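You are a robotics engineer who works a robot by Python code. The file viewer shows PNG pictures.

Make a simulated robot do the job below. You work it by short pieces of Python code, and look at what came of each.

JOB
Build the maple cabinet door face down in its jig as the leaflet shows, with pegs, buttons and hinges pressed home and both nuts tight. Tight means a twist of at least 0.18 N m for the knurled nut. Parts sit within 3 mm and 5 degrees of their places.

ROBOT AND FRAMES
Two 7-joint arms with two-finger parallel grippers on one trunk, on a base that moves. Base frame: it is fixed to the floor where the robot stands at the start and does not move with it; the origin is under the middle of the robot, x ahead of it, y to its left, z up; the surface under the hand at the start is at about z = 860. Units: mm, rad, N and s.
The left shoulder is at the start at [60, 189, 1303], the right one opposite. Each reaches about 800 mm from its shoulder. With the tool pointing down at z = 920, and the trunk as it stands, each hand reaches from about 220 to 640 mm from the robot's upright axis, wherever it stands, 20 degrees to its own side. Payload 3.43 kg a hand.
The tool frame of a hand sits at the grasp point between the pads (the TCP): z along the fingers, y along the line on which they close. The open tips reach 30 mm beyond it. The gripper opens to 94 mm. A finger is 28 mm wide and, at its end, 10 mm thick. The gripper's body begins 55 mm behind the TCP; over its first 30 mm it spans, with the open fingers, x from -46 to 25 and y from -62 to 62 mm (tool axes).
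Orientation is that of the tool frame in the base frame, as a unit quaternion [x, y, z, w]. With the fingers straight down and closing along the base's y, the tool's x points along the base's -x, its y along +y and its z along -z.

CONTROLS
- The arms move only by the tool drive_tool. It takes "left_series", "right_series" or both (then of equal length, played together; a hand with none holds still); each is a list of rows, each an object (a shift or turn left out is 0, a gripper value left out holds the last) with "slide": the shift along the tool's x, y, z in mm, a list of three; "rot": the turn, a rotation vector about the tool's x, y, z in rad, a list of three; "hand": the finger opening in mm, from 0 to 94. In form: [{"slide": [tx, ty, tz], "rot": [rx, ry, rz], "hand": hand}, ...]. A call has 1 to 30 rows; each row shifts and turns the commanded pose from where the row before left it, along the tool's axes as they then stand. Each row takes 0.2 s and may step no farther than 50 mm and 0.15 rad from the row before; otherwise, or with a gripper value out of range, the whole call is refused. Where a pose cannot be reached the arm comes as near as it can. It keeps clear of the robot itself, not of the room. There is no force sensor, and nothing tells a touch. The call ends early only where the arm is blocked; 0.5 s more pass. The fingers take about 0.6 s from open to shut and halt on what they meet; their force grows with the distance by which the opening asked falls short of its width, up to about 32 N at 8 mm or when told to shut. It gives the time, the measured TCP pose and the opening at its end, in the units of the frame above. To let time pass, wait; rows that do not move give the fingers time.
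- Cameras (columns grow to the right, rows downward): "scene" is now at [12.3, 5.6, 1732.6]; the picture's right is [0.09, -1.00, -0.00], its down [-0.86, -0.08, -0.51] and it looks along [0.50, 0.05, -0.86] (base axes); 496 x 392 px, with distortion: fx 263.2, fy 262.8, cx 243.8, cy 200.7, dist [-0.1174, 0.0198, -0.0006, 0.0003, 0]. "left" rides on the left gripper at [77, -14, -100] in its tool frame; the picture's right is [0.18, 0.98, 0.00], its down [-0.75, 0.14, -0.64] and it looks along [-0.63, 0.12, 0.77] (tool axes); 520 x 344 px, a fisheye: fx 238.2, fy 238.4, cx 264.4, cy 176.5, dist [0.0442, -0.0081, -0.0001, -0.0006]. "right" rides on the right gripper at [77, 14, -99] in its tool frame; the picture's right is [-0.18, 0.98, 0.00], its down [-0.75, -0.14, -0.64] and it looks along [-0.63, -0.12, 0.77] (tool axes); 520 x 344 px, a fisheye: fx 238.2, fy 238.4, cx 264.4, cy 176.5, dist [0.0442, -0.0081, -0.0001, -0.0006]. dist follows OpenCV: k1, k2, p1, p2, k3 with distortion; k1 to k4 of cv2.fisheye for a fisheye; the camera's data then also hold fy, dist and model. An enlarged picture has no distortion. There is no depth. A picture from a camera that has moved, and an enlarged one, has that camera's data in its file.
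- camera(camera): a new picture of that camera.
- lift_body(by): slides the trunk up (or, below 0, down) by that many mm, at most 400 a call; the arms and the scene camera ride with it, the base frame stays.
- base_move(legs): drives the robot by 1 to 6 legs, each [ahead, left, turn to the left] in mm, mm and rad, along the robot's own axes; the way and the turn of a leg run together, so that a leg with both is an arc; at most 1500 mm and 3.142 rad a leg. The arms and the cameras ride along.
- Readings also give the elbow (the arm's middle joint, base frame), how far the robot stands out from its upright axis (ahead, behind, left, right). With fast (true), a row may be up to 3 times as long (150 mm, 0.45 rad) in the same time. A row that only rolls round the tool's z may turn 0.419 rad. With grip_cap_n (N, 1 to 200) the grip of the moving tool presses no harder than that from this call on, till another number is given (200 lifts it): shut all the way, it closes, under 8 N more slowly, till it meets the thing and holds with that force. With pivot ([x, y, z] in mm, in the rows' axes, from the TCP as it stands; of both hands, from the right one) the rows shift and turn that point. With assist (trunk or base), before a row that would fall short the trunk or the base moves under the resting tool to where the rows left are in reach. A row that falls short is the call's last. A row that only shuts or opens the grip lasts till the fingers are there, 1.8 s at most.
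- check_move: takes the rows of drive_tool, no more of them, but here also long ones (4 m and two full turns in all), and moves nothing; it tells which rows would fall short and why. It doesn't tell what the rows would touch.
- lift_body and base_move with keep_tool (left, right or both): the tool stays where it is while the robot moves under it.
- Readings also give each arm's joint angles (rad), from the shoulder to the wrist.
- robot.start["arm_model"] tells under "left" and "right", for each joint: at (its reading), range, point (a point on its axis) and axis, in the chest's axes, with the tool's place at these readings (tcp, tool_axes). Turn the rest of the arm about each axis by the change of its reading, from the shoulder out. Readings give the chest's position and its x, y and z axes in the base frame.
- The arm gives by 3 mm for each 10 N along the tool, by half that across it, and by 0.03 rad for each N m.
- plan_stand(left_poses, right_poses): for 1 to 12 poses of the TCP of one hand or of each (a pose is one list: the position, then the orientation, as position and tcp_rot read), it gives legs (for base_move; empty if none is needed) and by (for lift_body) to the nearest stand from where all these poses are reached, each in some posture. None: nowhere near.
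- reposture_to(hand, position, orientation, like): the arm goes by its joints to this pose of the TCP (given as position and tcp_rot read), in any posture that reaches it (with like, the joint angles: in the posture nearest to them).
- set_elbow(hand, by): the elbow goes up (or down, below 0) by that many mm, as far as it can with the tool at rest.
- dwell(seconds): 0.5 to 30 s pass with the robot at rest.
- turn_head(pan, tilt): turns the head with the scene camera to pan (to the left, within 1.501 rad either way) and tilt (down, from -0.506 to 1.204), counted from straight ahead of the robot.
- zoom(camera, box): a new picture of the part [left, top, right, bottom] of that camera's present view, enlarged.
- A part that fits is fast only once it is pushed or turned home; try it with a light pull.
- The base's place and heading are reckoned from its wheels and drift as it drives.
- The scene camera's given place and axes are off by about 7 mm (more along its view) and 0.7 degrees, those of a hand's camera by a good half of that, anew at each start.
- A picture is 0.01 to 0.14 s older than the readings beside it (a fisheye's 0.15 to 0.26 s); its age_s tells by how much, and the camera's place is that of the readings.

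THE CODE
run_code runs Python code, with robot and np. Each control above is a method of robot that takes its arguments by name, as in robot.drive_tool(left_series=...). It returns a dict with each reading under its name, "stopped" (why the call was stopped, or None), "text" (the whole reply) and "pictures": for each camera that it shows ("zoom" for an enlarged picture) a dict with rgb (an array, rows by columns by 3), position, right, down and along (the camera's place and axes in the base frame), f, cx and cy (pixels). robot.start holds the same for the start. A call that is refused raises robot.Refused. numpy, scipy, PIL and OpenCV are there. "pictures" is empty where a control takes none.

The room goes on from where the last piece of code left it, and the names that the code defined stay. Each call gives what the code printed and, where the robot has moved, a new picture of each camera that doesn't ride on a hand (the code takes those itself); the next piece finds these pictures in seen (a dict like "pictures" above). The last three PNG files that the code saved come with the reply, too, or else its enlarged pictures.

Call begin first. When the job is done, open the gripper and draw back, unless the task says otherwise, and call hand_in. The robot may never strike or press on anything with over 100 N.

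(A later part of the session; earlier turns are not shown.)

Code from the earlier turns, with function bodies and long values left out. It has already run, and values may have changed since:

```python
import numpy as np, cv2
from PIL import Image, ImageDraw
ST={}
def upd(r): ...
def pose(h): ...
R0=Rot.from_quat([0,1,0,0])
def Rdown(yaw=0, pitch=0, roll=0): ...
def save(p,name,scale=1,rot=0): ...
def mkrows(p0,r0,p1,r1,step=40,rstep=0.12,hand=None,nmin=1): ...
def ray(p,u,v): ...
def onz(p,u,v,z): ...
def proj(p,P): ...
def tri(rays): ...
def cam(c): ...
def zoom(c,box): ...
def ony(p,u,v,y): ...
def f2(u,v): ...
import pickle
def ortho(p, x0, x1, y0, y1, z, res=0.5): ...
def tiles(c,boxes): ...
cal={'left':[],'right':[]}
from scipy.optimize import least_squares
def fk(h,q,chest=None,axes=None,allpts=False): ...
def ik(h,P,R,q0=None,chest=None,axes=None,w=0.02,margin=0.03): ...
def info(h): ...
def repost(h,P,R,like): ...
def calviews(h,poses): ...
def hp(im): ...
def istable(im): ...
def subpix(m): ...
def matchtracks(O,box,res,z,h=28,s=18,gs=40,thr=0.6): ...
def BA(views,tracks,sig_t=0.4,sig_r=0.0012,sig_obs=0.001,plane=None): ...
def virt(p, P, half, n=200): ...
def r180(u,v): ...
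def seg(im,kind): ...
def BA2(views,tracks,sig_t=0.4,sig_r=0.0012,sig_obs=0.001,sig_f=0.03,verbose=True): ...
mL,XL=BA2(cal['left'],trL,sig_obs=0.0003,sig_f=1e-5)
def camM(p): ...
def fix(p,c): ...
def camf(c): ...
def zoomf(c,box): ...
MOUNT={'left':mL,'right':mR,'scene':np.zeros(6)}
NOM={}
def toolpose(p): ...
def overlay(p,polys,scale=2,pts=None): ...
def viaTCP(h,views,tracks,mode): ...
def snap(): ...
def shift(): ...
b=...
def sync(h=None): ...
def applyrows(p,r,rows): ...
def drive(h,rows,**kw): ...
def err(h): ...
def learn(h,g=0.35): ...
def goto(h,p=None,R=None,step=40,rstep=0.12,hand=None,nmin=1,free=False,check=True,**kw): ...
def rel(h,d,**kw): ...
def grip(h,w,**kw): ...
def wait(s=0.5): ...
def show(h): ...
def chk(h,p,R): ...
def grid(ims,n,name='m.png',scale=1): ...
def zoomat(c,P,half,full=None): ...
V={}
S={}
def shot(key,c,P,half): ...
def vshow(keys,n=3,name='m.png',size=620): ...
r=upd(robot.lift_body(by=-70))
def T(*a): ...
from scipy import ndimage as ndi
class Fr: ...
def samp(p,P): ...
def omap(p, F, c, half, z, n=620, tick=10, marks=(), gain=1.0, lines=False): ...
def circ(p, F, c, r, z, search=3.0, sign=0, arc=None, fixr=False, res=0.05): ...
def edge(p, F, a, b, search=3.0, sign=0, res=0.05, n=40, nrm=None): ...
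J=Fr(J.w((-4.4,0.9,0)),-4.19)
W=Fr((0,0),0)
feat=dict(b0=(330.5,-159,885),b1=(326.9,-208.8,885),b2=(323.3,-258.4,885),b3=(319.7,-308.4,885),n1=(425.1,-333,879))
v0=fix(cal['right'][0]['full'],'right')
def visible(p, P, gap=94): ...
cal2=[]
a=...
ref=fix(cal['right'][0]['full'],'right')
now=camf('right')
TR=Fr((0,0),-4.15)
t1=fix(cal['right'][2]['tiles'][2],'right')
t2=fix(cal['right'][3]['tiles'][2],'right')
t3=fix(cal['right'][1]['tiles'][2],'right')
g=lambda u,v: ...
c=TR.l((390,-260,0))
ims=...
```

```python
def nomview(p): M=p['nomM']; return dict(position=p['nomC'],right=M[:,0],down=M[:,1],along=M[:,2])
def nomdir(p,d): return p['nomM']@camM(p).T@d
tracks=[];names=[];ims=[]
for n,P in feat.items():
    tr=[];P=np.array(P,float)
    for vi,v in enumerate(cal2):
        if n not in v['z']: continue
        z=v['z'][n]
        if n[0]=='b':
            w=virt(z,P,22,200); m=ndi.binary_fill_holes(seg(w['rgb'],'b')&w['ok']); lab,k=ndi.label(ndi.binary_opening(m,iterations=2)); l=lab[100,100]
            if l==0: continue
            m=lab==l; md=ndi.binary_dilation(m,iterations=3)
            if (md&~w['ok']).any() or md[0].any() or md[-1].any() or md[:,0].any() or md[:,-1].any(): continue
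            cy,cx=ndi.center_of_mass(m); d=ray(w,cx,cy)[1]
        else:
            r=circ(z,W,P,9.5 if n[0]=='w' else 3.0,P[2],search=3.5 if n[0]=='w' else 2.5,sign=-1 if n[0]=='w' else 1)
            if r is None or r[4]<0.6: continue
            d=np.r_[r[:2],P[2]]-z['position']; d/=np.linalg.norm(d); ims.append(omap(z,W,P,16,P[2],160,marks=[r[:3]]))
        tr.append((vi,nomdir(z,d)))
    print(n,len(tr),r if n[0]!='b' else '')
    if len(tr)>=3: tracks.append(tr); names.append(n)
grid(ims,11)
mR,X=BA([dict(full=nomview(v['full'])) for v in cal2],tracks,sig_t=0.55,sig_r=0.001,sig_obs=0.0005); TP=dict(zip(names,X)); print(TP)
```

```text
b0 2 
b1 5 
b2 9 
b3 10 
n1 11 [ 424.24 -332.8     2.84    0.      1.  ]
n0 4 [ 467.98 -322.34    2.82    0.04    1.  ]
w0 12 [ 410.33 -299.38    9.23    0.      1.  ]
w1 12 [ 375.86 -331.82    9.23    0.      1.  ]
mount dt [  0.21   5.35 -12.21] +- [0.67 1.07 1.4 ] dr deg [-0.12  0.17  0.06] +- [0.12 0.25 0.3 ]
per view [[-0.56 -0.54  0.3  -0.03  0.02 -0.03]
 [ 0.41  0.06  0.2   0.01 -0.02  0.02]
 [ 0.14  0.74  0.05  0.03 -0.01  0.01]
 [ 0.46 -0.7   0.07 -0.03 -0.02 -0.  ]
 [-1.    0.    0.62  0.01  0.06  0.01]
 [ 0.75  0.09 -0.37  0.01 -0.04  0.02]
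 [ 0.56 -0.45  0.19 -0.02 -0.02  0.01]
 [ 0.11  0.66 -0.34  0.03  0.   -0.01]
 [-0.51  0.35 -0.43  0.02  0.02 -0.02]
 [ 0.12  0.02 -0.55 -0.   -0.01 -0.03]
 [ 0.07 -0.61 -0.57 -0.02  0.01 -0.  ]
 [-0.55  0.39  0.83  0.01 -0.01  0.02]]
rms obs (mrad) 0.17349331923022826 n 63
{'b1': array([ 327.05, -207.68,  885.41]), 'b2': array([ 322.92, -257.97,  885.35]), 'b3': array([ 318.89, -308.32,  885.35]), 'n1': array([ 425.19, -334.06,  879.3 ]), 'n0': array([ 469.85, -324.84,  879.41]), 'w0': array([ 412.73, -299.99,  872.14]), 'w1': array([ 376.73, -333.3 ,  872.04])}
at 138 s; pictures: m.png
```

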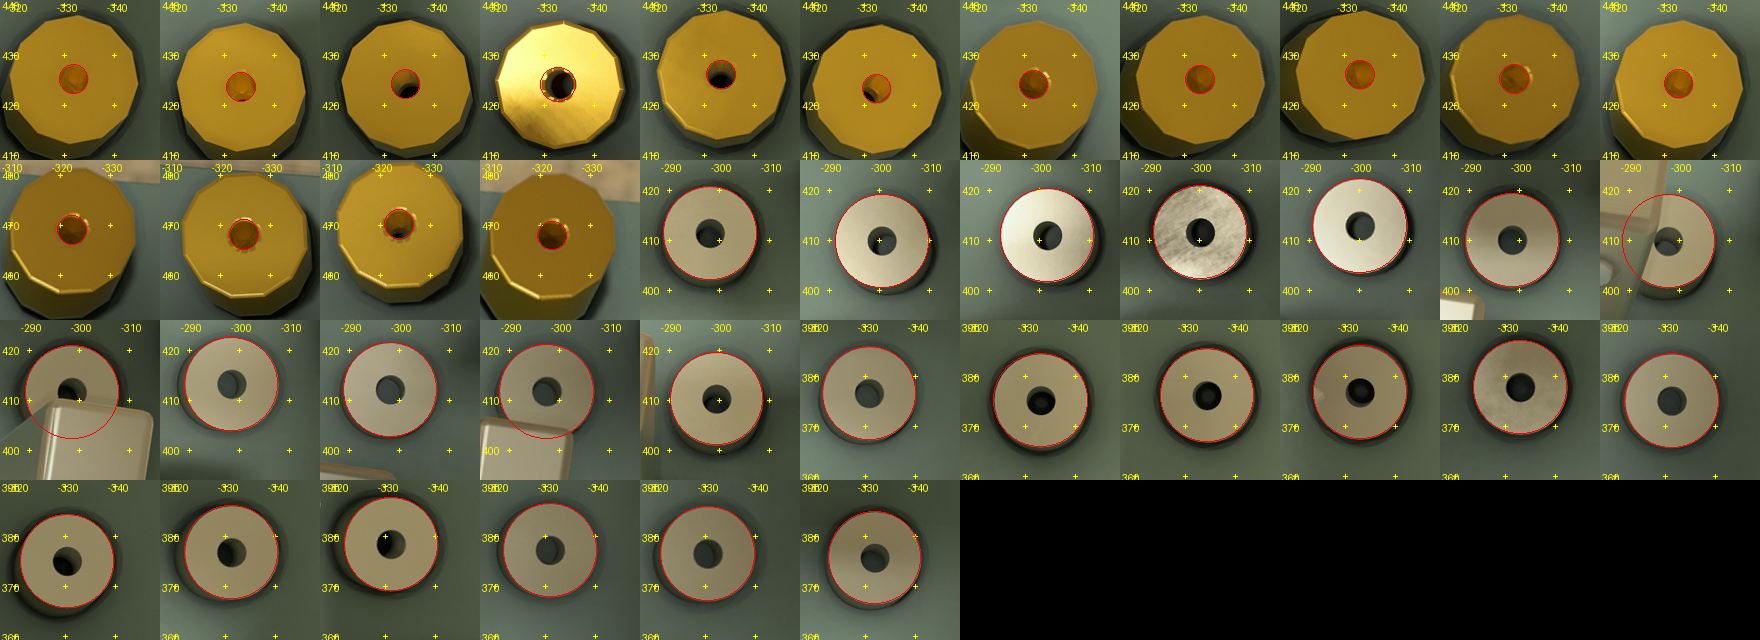

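```python
tracks2,names2=tracks,names
# rebuild first set
tracks1=[];names1=[]
for n,P in {k:feat[k] for k in ['b0','b1','b2','b3','n1','n0','w0','w1']}.items():
    tr=[];P=np.array(TP.get(n,P),float)
    for vi,v in enumerate(cal['right']):
        for t in v['tiles']:
            z=fix(t,'right')
            if n[0]=='b':
                w=virt(z,P,20,200); m=ndi.binary_fill_holes(seg(w['rgb'],'b')&w['ok']); lab,k=ndi.label(ndi.binary_opening(m,iterations=2)); l=lab[100,100]
                if l==0: continue
                m=lab==l; md=ndi.binary_dilation(m,iterations=3)
                if (md&~w['ok']).any() or md[0].any() or md[-1].any() or md[:,0].any() or md[:,-1].any(): continue
                cy,cx=ndi.center_of_mass(m); d=ray(w,cx,cy)[1]
            else:
                r=circ(z,W,P,9.3 if n[0]=='w' else 2.85,P[2],search=3.0 if n[0]=='w' else 2.3,sign=-1 if n[0]=='w' else 1)
                if r is None or r[4]<0.7: continue
                d=np.r_[r[:2],P[2]]-z['position']; d/=np.linalg.norm(d)
            tr.append((vi+len(cal2),nomdir(z,d))); break
    tracks1.append(tr+(tracks2[names2.index(n)] if n in names2 else [])); names1.append(n); print(n,len(tr))
views=[dict(full=nomview(v['full'])) for v in cal2]+cal['right']
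keep=[i for i,t in enumerate(tracks1) if len(t)>=3]
mR,X=BA2(views,[tracks1[i] for i in keep],sig_t=0.55,sig_r=0.001,sig_obs=0.0004,sig_f=1e-5); TP=dict(zip([names1[i] for i in keep],X)); print(TP)
print([np.linalg.norm(TP['b%d'%i]-TP['b%d'%(i+1)]) for i in range(3) if 'b%d'%i in TP])
MOUNT['right']=mR
PADS={}
for g in (94,50):
    grip('left',g); grip('right',g); wait()
    for h in ('left','right'):
        f=camf(h); t,R=toolpose(f)
        for s in (1,-1): PADS[h,g,s]=(zoomat(h,t+R.apply([0,s*g/2,14]),26,f),ST[h+'_finger_gap'])
grip('left',94); grip('right',94)
def padmap(z,y,n=400):
    t,R=toolpose(z); k=(np.arange(n)-(n-1)/2)*0.12
    Z,X=np.meshgrid(14+k,k,indexing='ij')
    im,_=samp(z,(t+R.apply(np.stack([X.ravel(),np.full(X.size,y),Z.ravel()],1))).reshape(n,n,3))
    im=Image.fromarray(np.clip(im*1.6,0,255).astype(np.uint8)); d=ImageDraw.Draw(im); u=lambda x:x/0.12+(n-1)/2
    for x in (-14,0,14): d.line([u(x),0,u(x),n],fill=(255,0,0))
    for zz in (0,30): d.line([0,u(zz-14),n,u(zz-14)],fill=(255,0,0))
    return np.array(im)
grid([padmap(z,k[2]*g/2) for k,(z,g) in sorted(PADS.items())],4); print(sorted(PADS))
```

```text
b0 3
b1 3
b2 4
b3 5
n1 5
n0 5
w0 7
w1 6
mount dt [  0.02   5.74 -12.19] +- [0.47 0.83 1.12] dr deg [-0.09  0.35 -0.21] +- [0.08 0.15 0.18] f% 5.462444180100029e-06 0.0009999840425538651
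rms view [0.49 0.41 0.49] [0.02 0.02 0.02] rms obs (mrad) 0.16245363357517412 n 101
{'b0': array([ 330.53, -158.08,  886.43]), 'b1': array([ 326.78, -208.44,  886.95]), 'b2': array([ 322.97, -258.49,  886.78]), 'b3': array([ 319.23, -308.6 ,  886.72]), 'n1': array([ 425.15, -333.68,  880.61]), 'n0': array([ 469.6 , -324.27,  880.62]), 'w0': array([ 412.58, -299.84,  873.46]), 'w1': array([ 376.9 , -333.17,  873.44])}
[np.float64(50.5015071319289), np.float64(50.19799510099387), np.float64(50.24987872118004)]
[('left', 50, -1), ('left', 50, 1), ('left', 94, -1), ('left', 94, 1), ('right', 50, -1), ('right', 50, 1), ('right', 94, -1), ('right', 94, 1)]
at 143 s; pictures: scene, m.png
```

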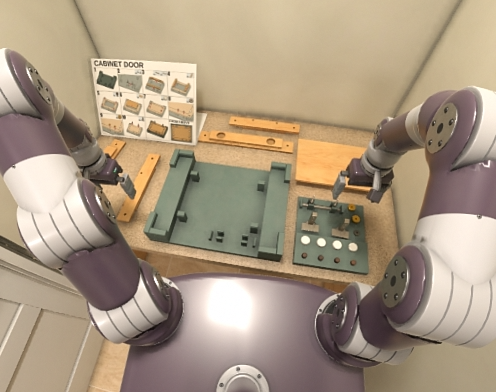

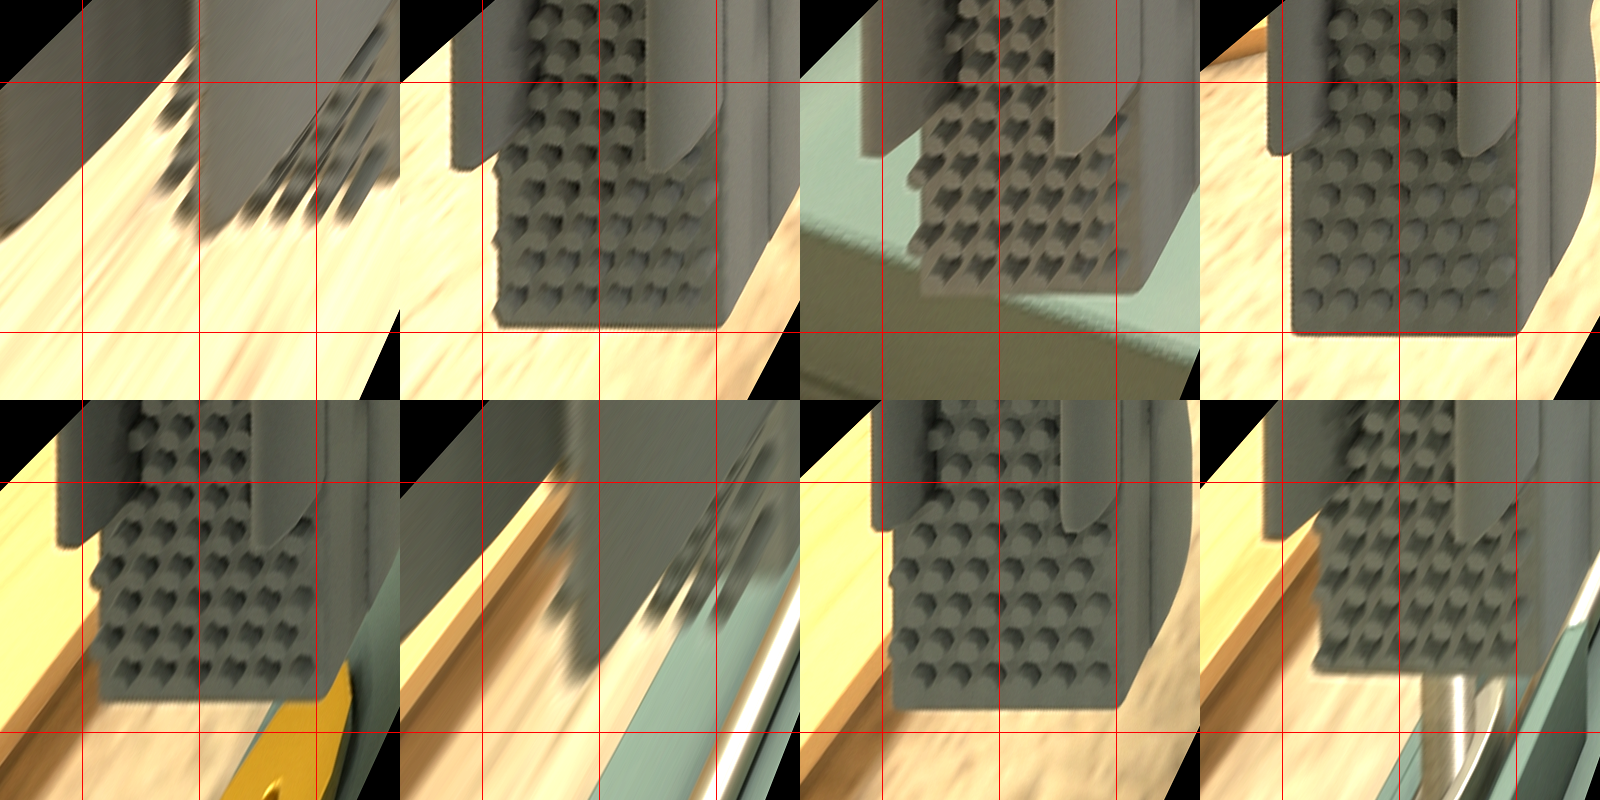

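```python
obsP={('left',50,1):[(99,326),(322,327)],('left',94,-1):[(121,296),(341,293)],('left',94,1):[(92,335),(321,335)],
      ('right',50,-1):[(100,302),(325,301)],('right',94,-1):[(94,309),(320,308)],('right',94,1):[(119,273),(338,276)]}
FT={}
for h in ('left','right'):
    rs=[]
    for k,pts in obsP.items():
        if k[0]!=h: continue
        z,g=PADS[k]; t,R=toolpose(z); o=R.inv().apply(z['position']-t)
        for j,(u,v) in enumerate(pts):
            Q=np.array([(u-199.5)*0.12,k[2]*g/2,14+(v-199.5)*0.12]); d=Q-o; rs.append((j,k[2],g,o,d/np.linalg.norm(d)))
    def f(x): return np.concatenate([np.cross(np.array([x[0]+(2*j-1)*x[1],x[2]+s*(g/2+x[3]),x[4]])-o,d) for j,s,g,o,d in rs])
    s=least_squares(f,[0,14,0,0.8,30]); print(h,'x0,halfwidth,y0,recess,ztip',s.x,'res',np.abs(s.fun).max(),'sd(0.1)',0.1*np.sqrt(np.diag(np.linalg.inv(s.jac.T@s.jac))),'cam in tool',o); FT[h]=s.x
```

```text
left x0,halfwidth,y0,recess,ztip [-0.33 13.79 -0.41  1.23 31.98] res 0.17286443750515446 sd(0.1) [0.41 0.08 0.06 0.21 0.65] cam in tool [  84.24  -15.09 -102.88]
right x0,halfwidth,y0,recess,ztip [ 0.04 13.75  0.3   1.07 28.83] res 0.15436737690686897 sd(0.1) [0.39 0.08 0.06 0.21 0.67] cam in tool [  80.34   15.64 -111.5 ]
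at 143 s; pictures: none, as the robot has not moved
```

```python
MOUNT['left']=mL.copy(); MOUNT['right']=mR.copy()
MOUNT['left'][:3]+=NOM['left'][1].inv().apply([0.1,0.41,-1.35])
MOUNT['right'][:3]+=NOM['right'][1].inv().apply([0.0,-0.3,1.0])
pickle.dump((MOUNT,NOM),open('/workdir/mount.pkl','wb'))
def refix(p):
    c=p['fixed']; q=dict(p); q['position']=p['nomC']; q['right'],q['down'],q['along']=p['nomM'].T; q['fixed']=None
    return fix(q,c)
for k in list(S):
    if not k.endswith('v'): S[k]=refix(S[k])
# handle from two sides
TR=Fr((461.9,-219.1),-4.19)
goto('right',TR.w((10,0,1010)),Rdown(-4.19),free=True); wait(); shot('H1','right',TR.w((0,0,900)),80)
goto('right',TR.w((0,0,1010)),Rdown(85.81),free=True); wait(); shot('H2','right',TR.w((0,0,900)),80)
goto('right',TR.w((0,0,1010)),Rdown(-94.19),free=True); wait(); shot('H3','right',TR.w((0,0,900)),80)
def vmap(p,o,ex,ey,hx,hy,res=0.2,tick=10,gain=1.0):
    # rectify onto any plane: origin o, picture-right ex, picture-up ey
    a=np.arange(-hx,hx,res); b=np.arange(hy,-hy,-res); B,A=np.meshgrid(b,a,indexing='ij')
    im,_=samp(p,np.array(o,float)+A[...,None]*np.array(ex,float)+B[...,None]*np.array(ey,float))
    im=Image.fromarray(np.clip(im*float(gain),0,255).astype(np.uint8)); d=ImageDraw.Draw(im)
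    for x in np.arange(-(hx//tick)*tick,hx,tick):
        d.text(((x+hx)/res-8,2),'%g'%x,fill=(255,255,0))
        for y in np.arange(-(hy//tick)*tick,hy,tick):
            u,v=(x+hx)/res,(hy-y)/res; d.line([u-2,v,u+2,v],fill=(255,255,0)); d.line([u,v-2,u,v+2],fill=(255,255,0))
    for y in np.arange(-(hy//tick)*tick,hy,tick): d.text((2,(hy-y)/res-5),'%g'%y,fill=(255,255,0))
    return np.array(im)
grid([vmap(S['H1'],TR.w((0,0,900)),TR.v((0,-1,0)),(0,0,1),80,50,0.25),omap(S['H1'],TR,(0,0),80,868),omap(S['H2'],TR,(0,0),80,874),omap(S['H3'],TR,(0,0),80,874)],2)
```

```text
at 154 s; pictures: scene, m.png
```

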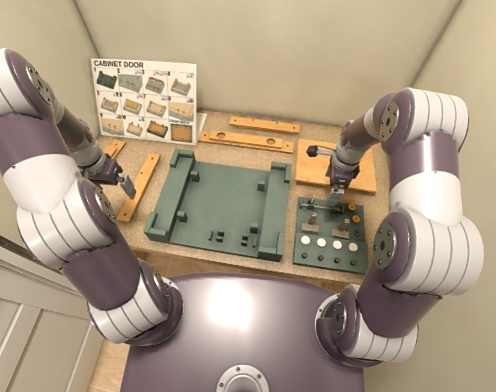

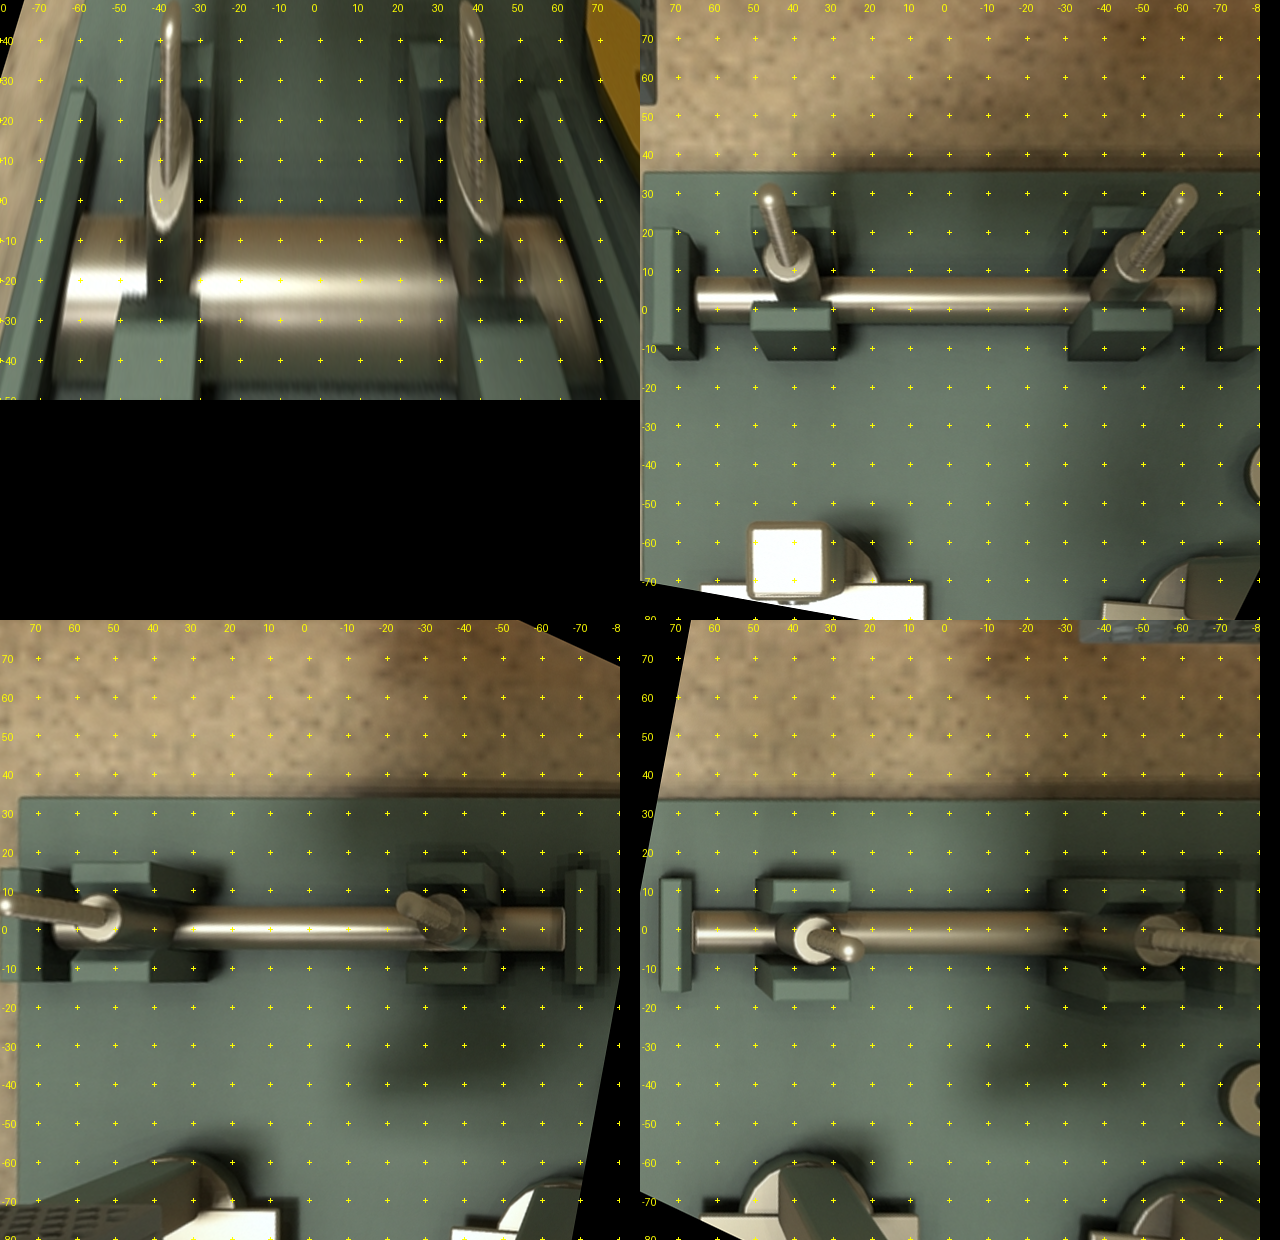

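```python
goto('right',TR.w((0,0,1030)),Rdown(85.81),free=True)
goto('right',J.w((-122.3,-55.3,1000)),Rdown(85.81),free=True); wait(); show('right'); info('right')
shot('C1','right',J.w((-122.3,-65,885)),85)
a=omap(S['C1'],J,(-122.3,-55.3),80,875.3,800); b=omap(S['L4CR'],J,(-122.3,-55.3),80,875.3,800)
goto('right',TR.w((-0.3,-0.2,1000)),Rdown(85.81),hand=36,free=True)
goto('right',TR.w((-0.3,-0.2,930)),free=True,step=25); wait(); show('right'); info('right')
shot('H4','right',TR.w((0,-25,880)),60)
c=omap(S['H4'],TR,(0,-25),60,873.5,800); d=np.rot90(camf('right')['rgb'],2)
grid([a,b,c,cv2.resize(d,None,fx=1.5,fy=1.5)],2)
```

```text
Traceback (most recent call last):
  File "code38", line 2, in <module>
    goto('right',TR.w((0,0,1030)),Rdown(85.81),free=True)
    ~~~~^^^^^^^^^^^^^^^^^^^^^^^^^^^^^^^^^^^^^^^^^^^^^^^^^
RuntimeError: right hand would fall short: row 14, 15, 16, 17, 18, 19, 20, 21, 22, 23, 24, 25, 26, 27 (row 14: joint 7 at its end (1 is at the shoulder); short by 3.0 mm and 0.122 rad; another posture of the arm reaches the last pose; with assist the robot looks for a place from which the rows are in reach)
at 154 s; pictures: scene
```

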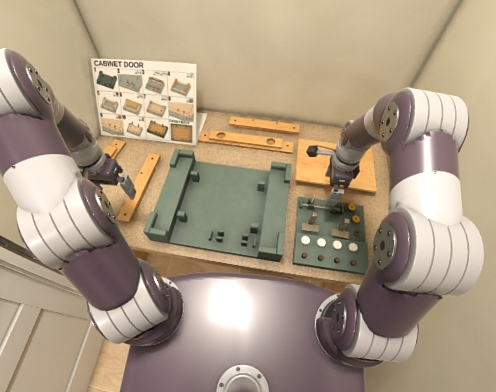

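```python
goto('right',TR.w((0,0,1030)),Rdown(0),free=True)
goto('right',TR.w((0,0,1030)),Rdown(85.81),free=True)
goto('right',J.w((-122.3,-55.3,1000)),Rdown(85.81),free=True); wait(); show('right'); info('right')
shot('C1','right',J.w((-122.3,-65,885)),85)
a=omap(S['C1'],J,(-122.3,-55.3),80,875.3,700); b=omap(S['L4CR'],J,(-122.3,-55.3),80,875.3,700)
goto('right',TR.w((-0.3,-0.2,1000)),Rdown(85.81),hand=36,free=True)
goto('right',TR.w((-0.3,-0.2,930)),free=True,step=25); wait(); show('right'); info('right')
shot('H4','right',TR.w((0,-25,880)),60)
c=omap(S['H4'],TR,(0,-25),60,873.5,700); d=np.rot90(camf('right')['rgb'],2)
grid([a,b,c,cv2.resize(d,None,fx=1.4,fy=1.4)],2)
```

```text
right [318.8  67.  998.2] ypr [85.54  0.01  0.16] gap 94.1 err [ 1.82  0.95 -1.13] [ 0.03  0.08 -0.17] t 163.1
   q [-0.778, 0.298, 0.756, 1.592, 0.005, 0.497, -0.721] elbow [204.9, -44.3, 1427.4] chest [1.8, 2.2, 1226.6] out [417.0, 230.0, 463.0, 280.0]
right [ 460.2 -219.   929.3] ypr [85.54 -0.08 -0.08] gap 36.5 err [-0.94  0.22 -0.35] [-0.01 -0.13 -0.15] t 166.8
   q [0.077, 0.59, 0.728, 1.374, 0.005, 0.45, -1.576] elbow [310.4, -208.9, 1365.2] chest [1.5, 2.2, 1224.5] out [511.0, 230.0, 463.0, 322.0]
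at 167 s; pictures: scene, m.png
```

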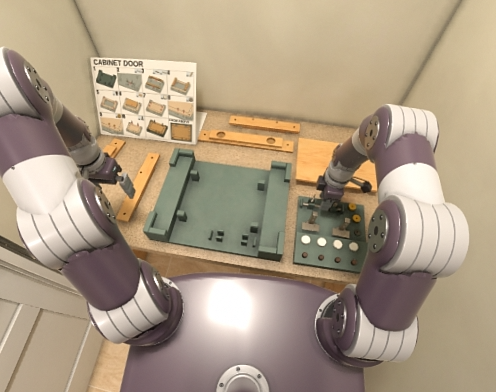

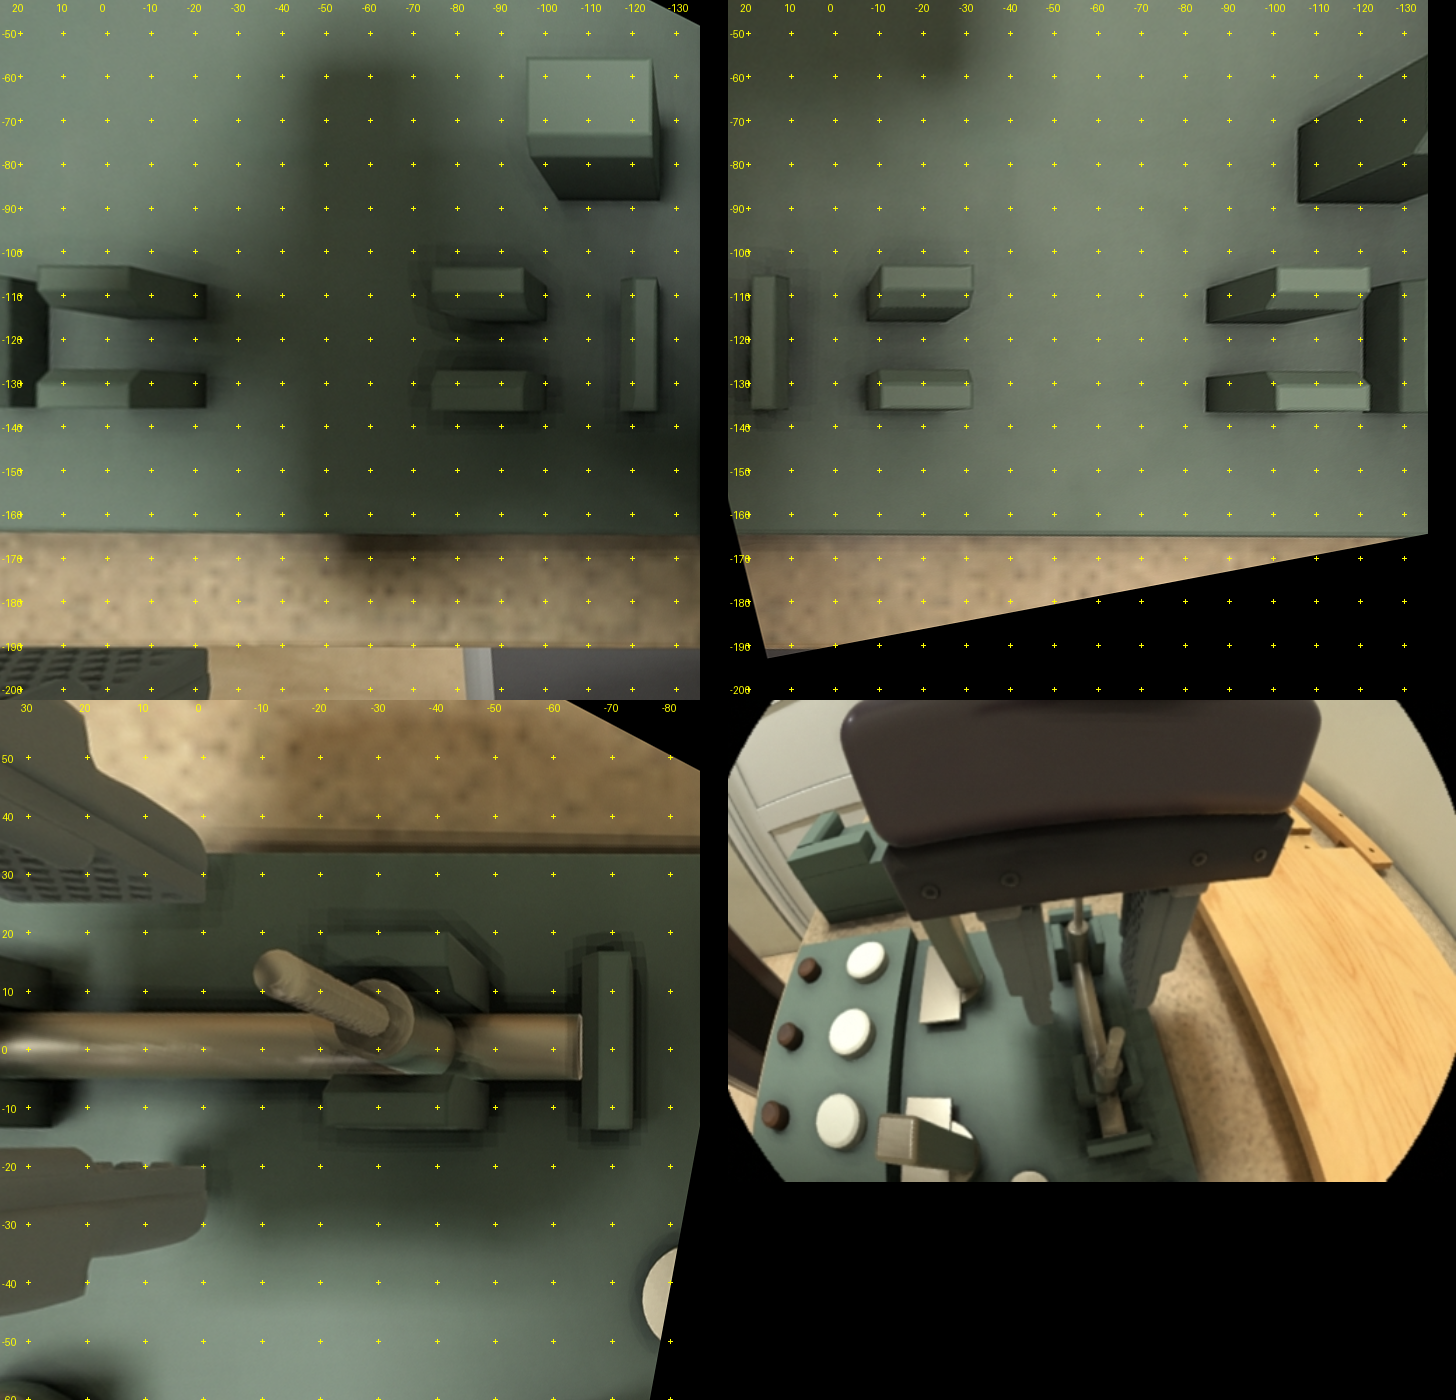

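```python
goto('right',TR.w((0.3,0.5,900.5)),step=15); wait(); show('right')
grip('right',0); wait(); show('right')
z0=zoomat('right',TR.w((0,-30,885)),55)
goto('right',TR.w((0.3,0.5,960)),step=15); wait(); show('right')
z1=zoomat('right',TR.w((0,-30,945)),55)
def tmap(p,c,half,z,n=620,**kw):
    # top-down map in a frame at the TCP (tool pointing down): up = tool -x, left = tool +y ; z is the base height
    t,R=toolpose(p); F=Fr(t,(R*R0.inv()).as_euler('ZYX',degrees=True)[0]); return omap(p,F,c,half,z,n,**kw)
grid([tmap(z0,(-35,0),45,toolpose(z0)[0][2]-27),tmap(z1,(-35,0),45,toolpose(z1)[0][2]-27),cv2.resize(np.rot90(camf('right')['rgb'],2),None,fx=1.2,fy=1.2)],3)
```

```text
right [ 461.6 -217.5  900.9] ypr [85.54 -0.08 -0.08] gap 36.5 err [-0.64  1.12  0.4 ] [-0.01 -0.13 -0.15] t 168.1
right [ 462.3 -217.6  901.1] ypr [85.54 -0.08 -0.08] gap 10.2 err [0.06 1.02 0.6 ] [-0.01 -0.13 -0.15] t 169.1
right [ 461.4 -217.8  960.7] ypr [85.54 -0.08 -0.08] gap 10.2 err [-0.84  0.82  0.7 ] [-0.01 -0.13 -0.15] t 170.9
at 171 s; pictures: scene, m.png
```

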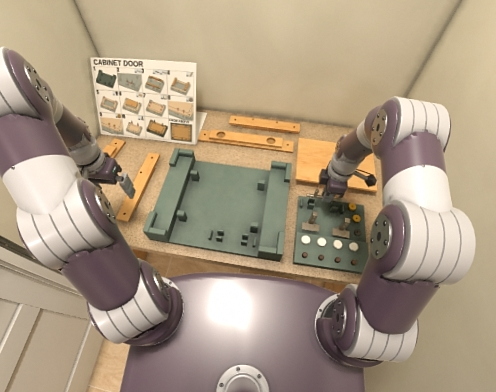

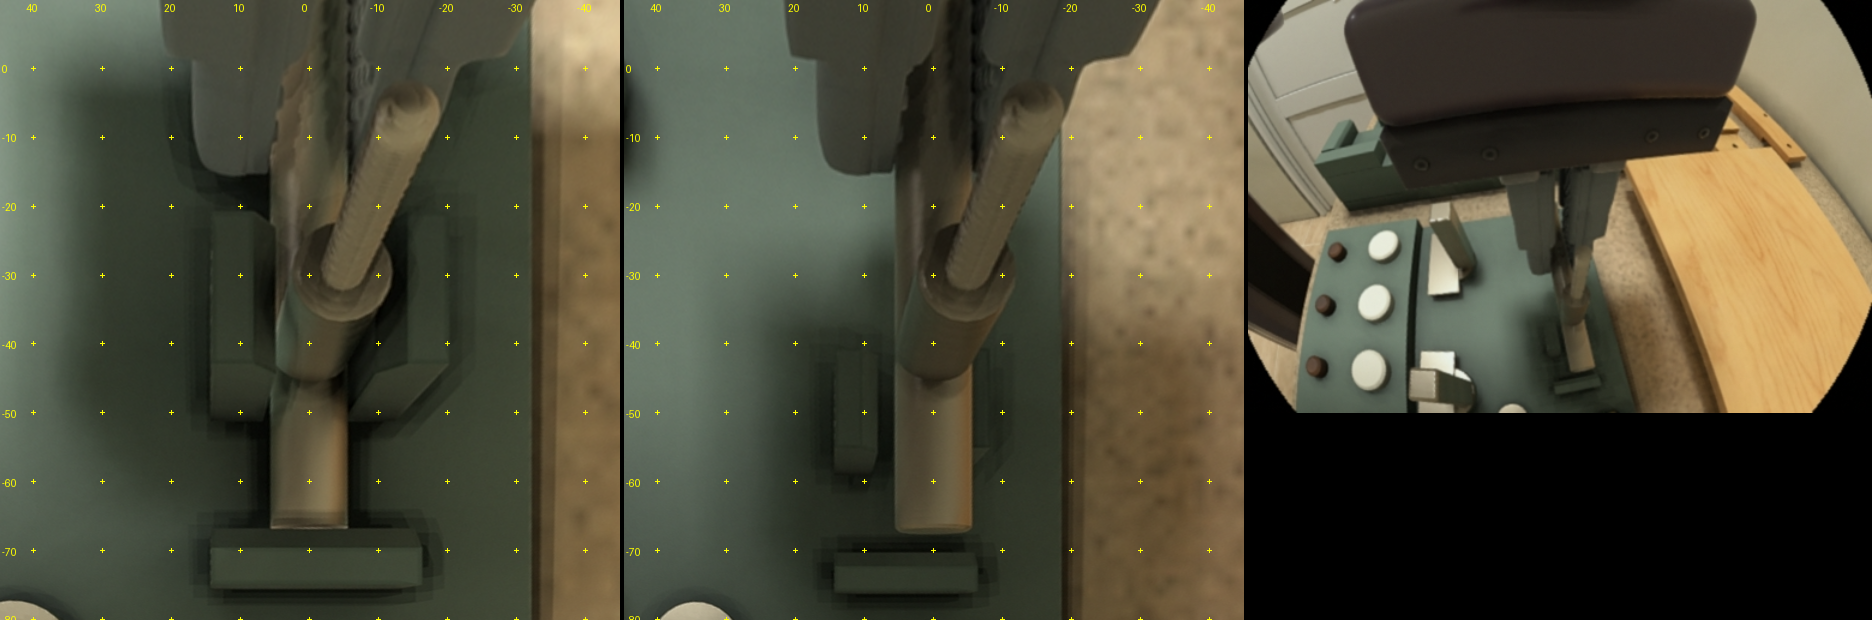

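```python
goto('right',TR.w((0.3,0.5,1010)),free=True)
goto('right',J.w((-122.1,-52,1010)),free=True)
goto('right',J.w((-122.1,-52,945)),free=True,step=20); wait(); show('right'); info('right')
z2=zoomat('right',J.w((-122,-90,885)),55)
print(toolpose(z2)[0],J.l(toolpose(z2)[0]))
grid([tmap(z2,(-45,0),40,875.3),tmap(z2,(-45,0),40,893),tmap(z0,(-45,0),40,893-7.3)],3)
```

```text
right [316.3  71.6 944.1] ypr [85.54  0.    0.  ] gap 10.2 err [-0.05  1.57 -0.65] [-0.08 -0.01 -0.04] t 175.8
   q [-0.791, 0.452, 0.775, 1.536, 0.003, 0.377, -0.707] elbow [223.3, -24.8, 1389.3] chest [1.4, 1.5, 1226.2] out [417.0, 230.0, 464.0, 280.0]
[316.91  70.31 945.85] [-121.67  -50.74  945.85]
at 176 s; pictures: scene, m.png
```

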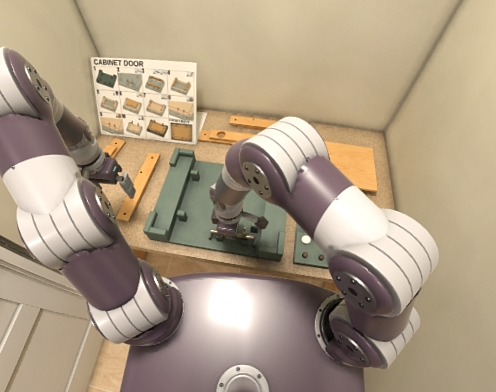

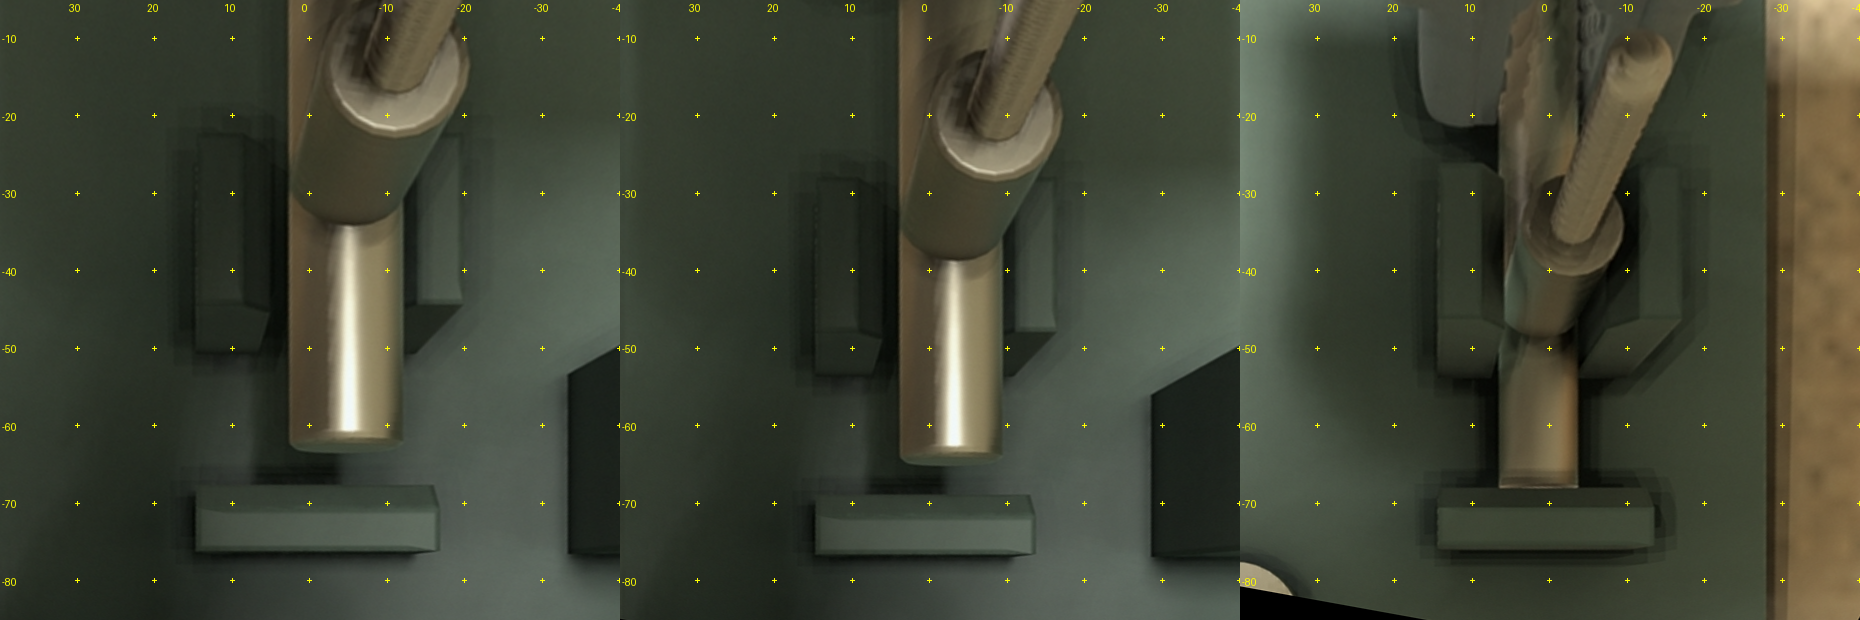

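```python
rel('right',J.v((-0.1,-0.7,-25)),step=10); wait(); show('right')
za=zoomat('right',J.w((-122,-90,885)),55)
rel('right',(0,0,-12),step=5); wait(); show('right')
zb=zoomat('right',J.w((-122,-90,885)),55)
grid([tmap(za,(-45,0),40,893),tmap(zb,(-45,0),40,893),tmap(z0,(-45,0),40,893-7.3)],3)
```

```text
right [316.7  70.2 919.2] ypr [85.54  0.08  0.08] gap 10.2 err [ 0.5   0.86 -0.55] [-0.16  0.07 -0.04] t 177.4
right [317.   69.8 910.3] ypr [85.54  0.    0.  ] gap 10.2 err [0.8  0.46 2.55] [-0.08 -0.01 -0.04] t 178.7
at 179 s; pictures: scene, m.png
```

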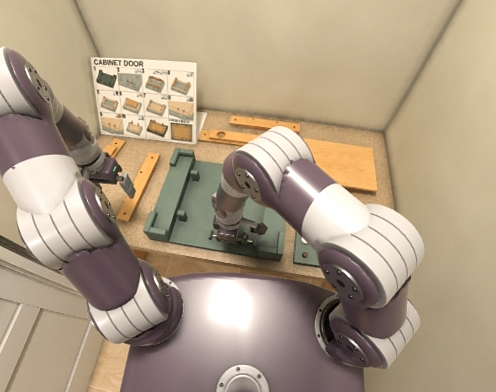

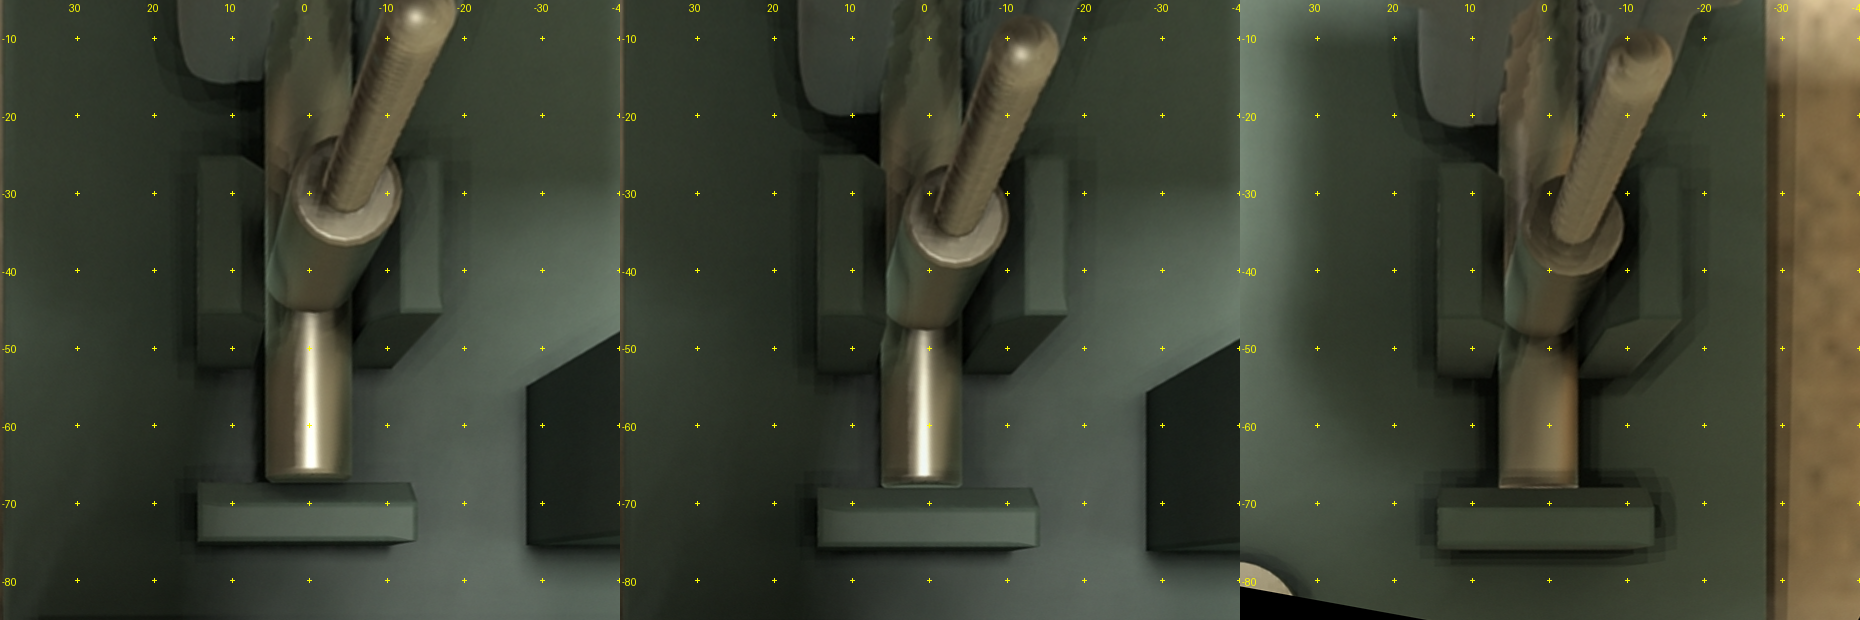

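```python
rel('right',(0,0,-2)); wait(); show('right')
zc=zoomat('right',J.w((-122,-90,885)),55)
tz=lambda z:toolpose(z)[0][2]
print(tz(za),tz(zb),tz(zc),tz(z0))
grid([tmap(z,(-55,0),28,tz(z)-15,gain=1.5) for z in (zb,zc,z0)],3)
```

```text
note: off by [0.8  0.46 4.55] [-0.08 -0.01 -0.04]
right [317.   69.8 910.3] ypr [85.54 -0.01 -0.16] gap 10.2 err [0.8  0.46 4.55] [-0.09 -0.17 -0.04] t 179.7
919.5215091750111 910.7883438584142 910.7987965036712 900.3440845107593
at 180 s; pictures: scene, m.png
```

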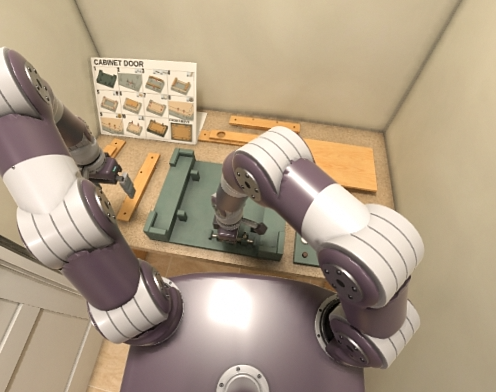

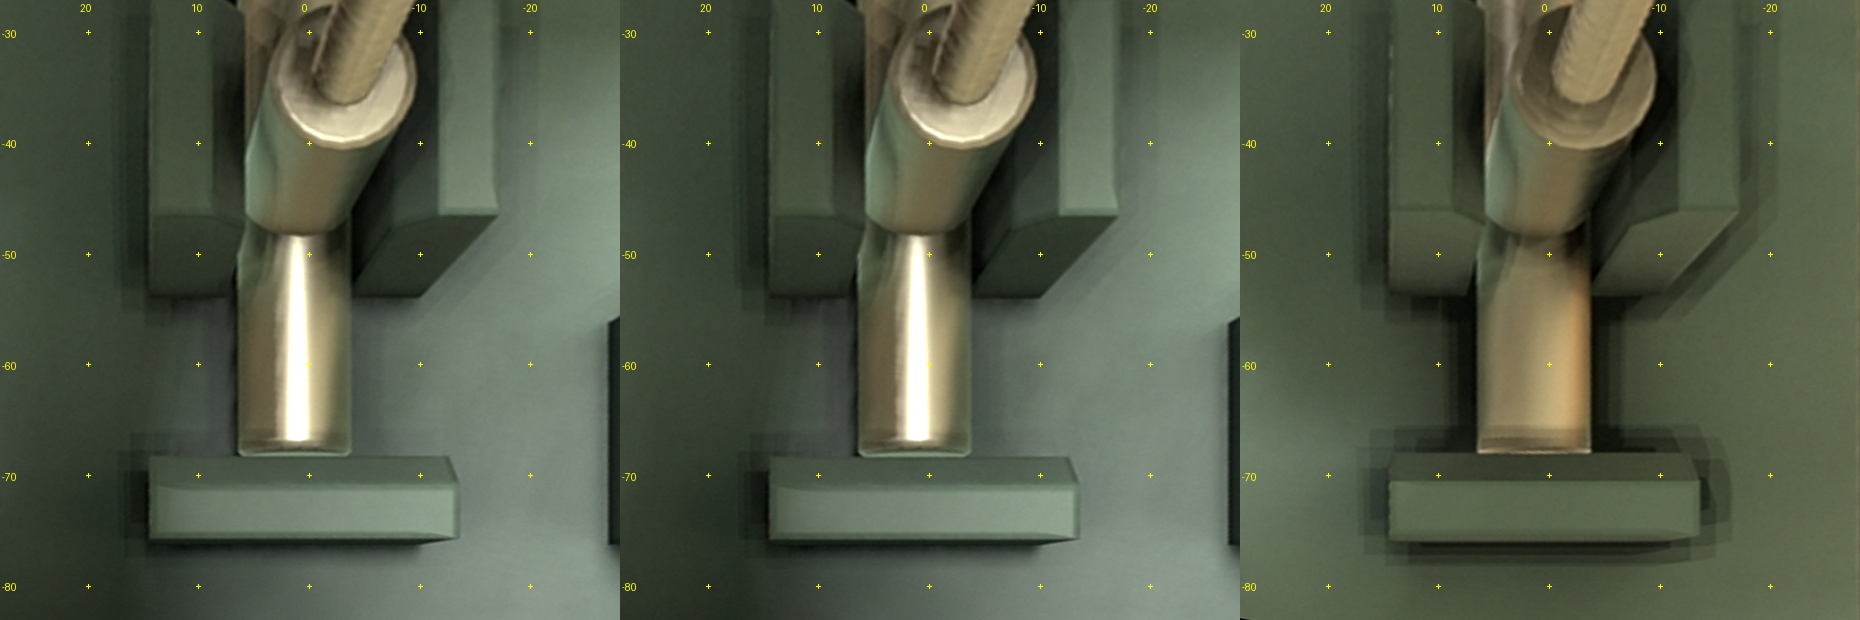

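```python
rel('right',(0,0,3.5)); grip('right',32); wait()
rel('right',(0,0,100),step=25,free=True); wait()
shot('C2','right',J.w((-122,-60,900)),80)
a=omap(S['C2'],J,(-122,-55),80,881.5,620)
goto('right',[380,-260,1080],Rdown(0),hand=94,free=True)
goto('left',[470,470,1090],Rdown(0),free=True); wait(); show('left'); info('left')
f=camf('left'); V['L6']=f
grid([a,omap(f,W,(530,540),230,880,900,tick=50)],2)
```

```text
left [ 471.7  472.2 1088.9] ypr [-0.34  0.11 -0.11] gap 94.1 err [ 1.77  1.71 -0.33] [-0.07  0.07 -0.22] t 188.8
   q [0.604, 0.867, -0.113, 1.424, -0.002, 0.963, -0.607] elbow [268.1, 334.9, 1418.2] chest [1.4, 0.7, 1226.2] out [524.0, 230.0, 534.0, 320.0]
at 189 s; pictures: scene, m.png
```

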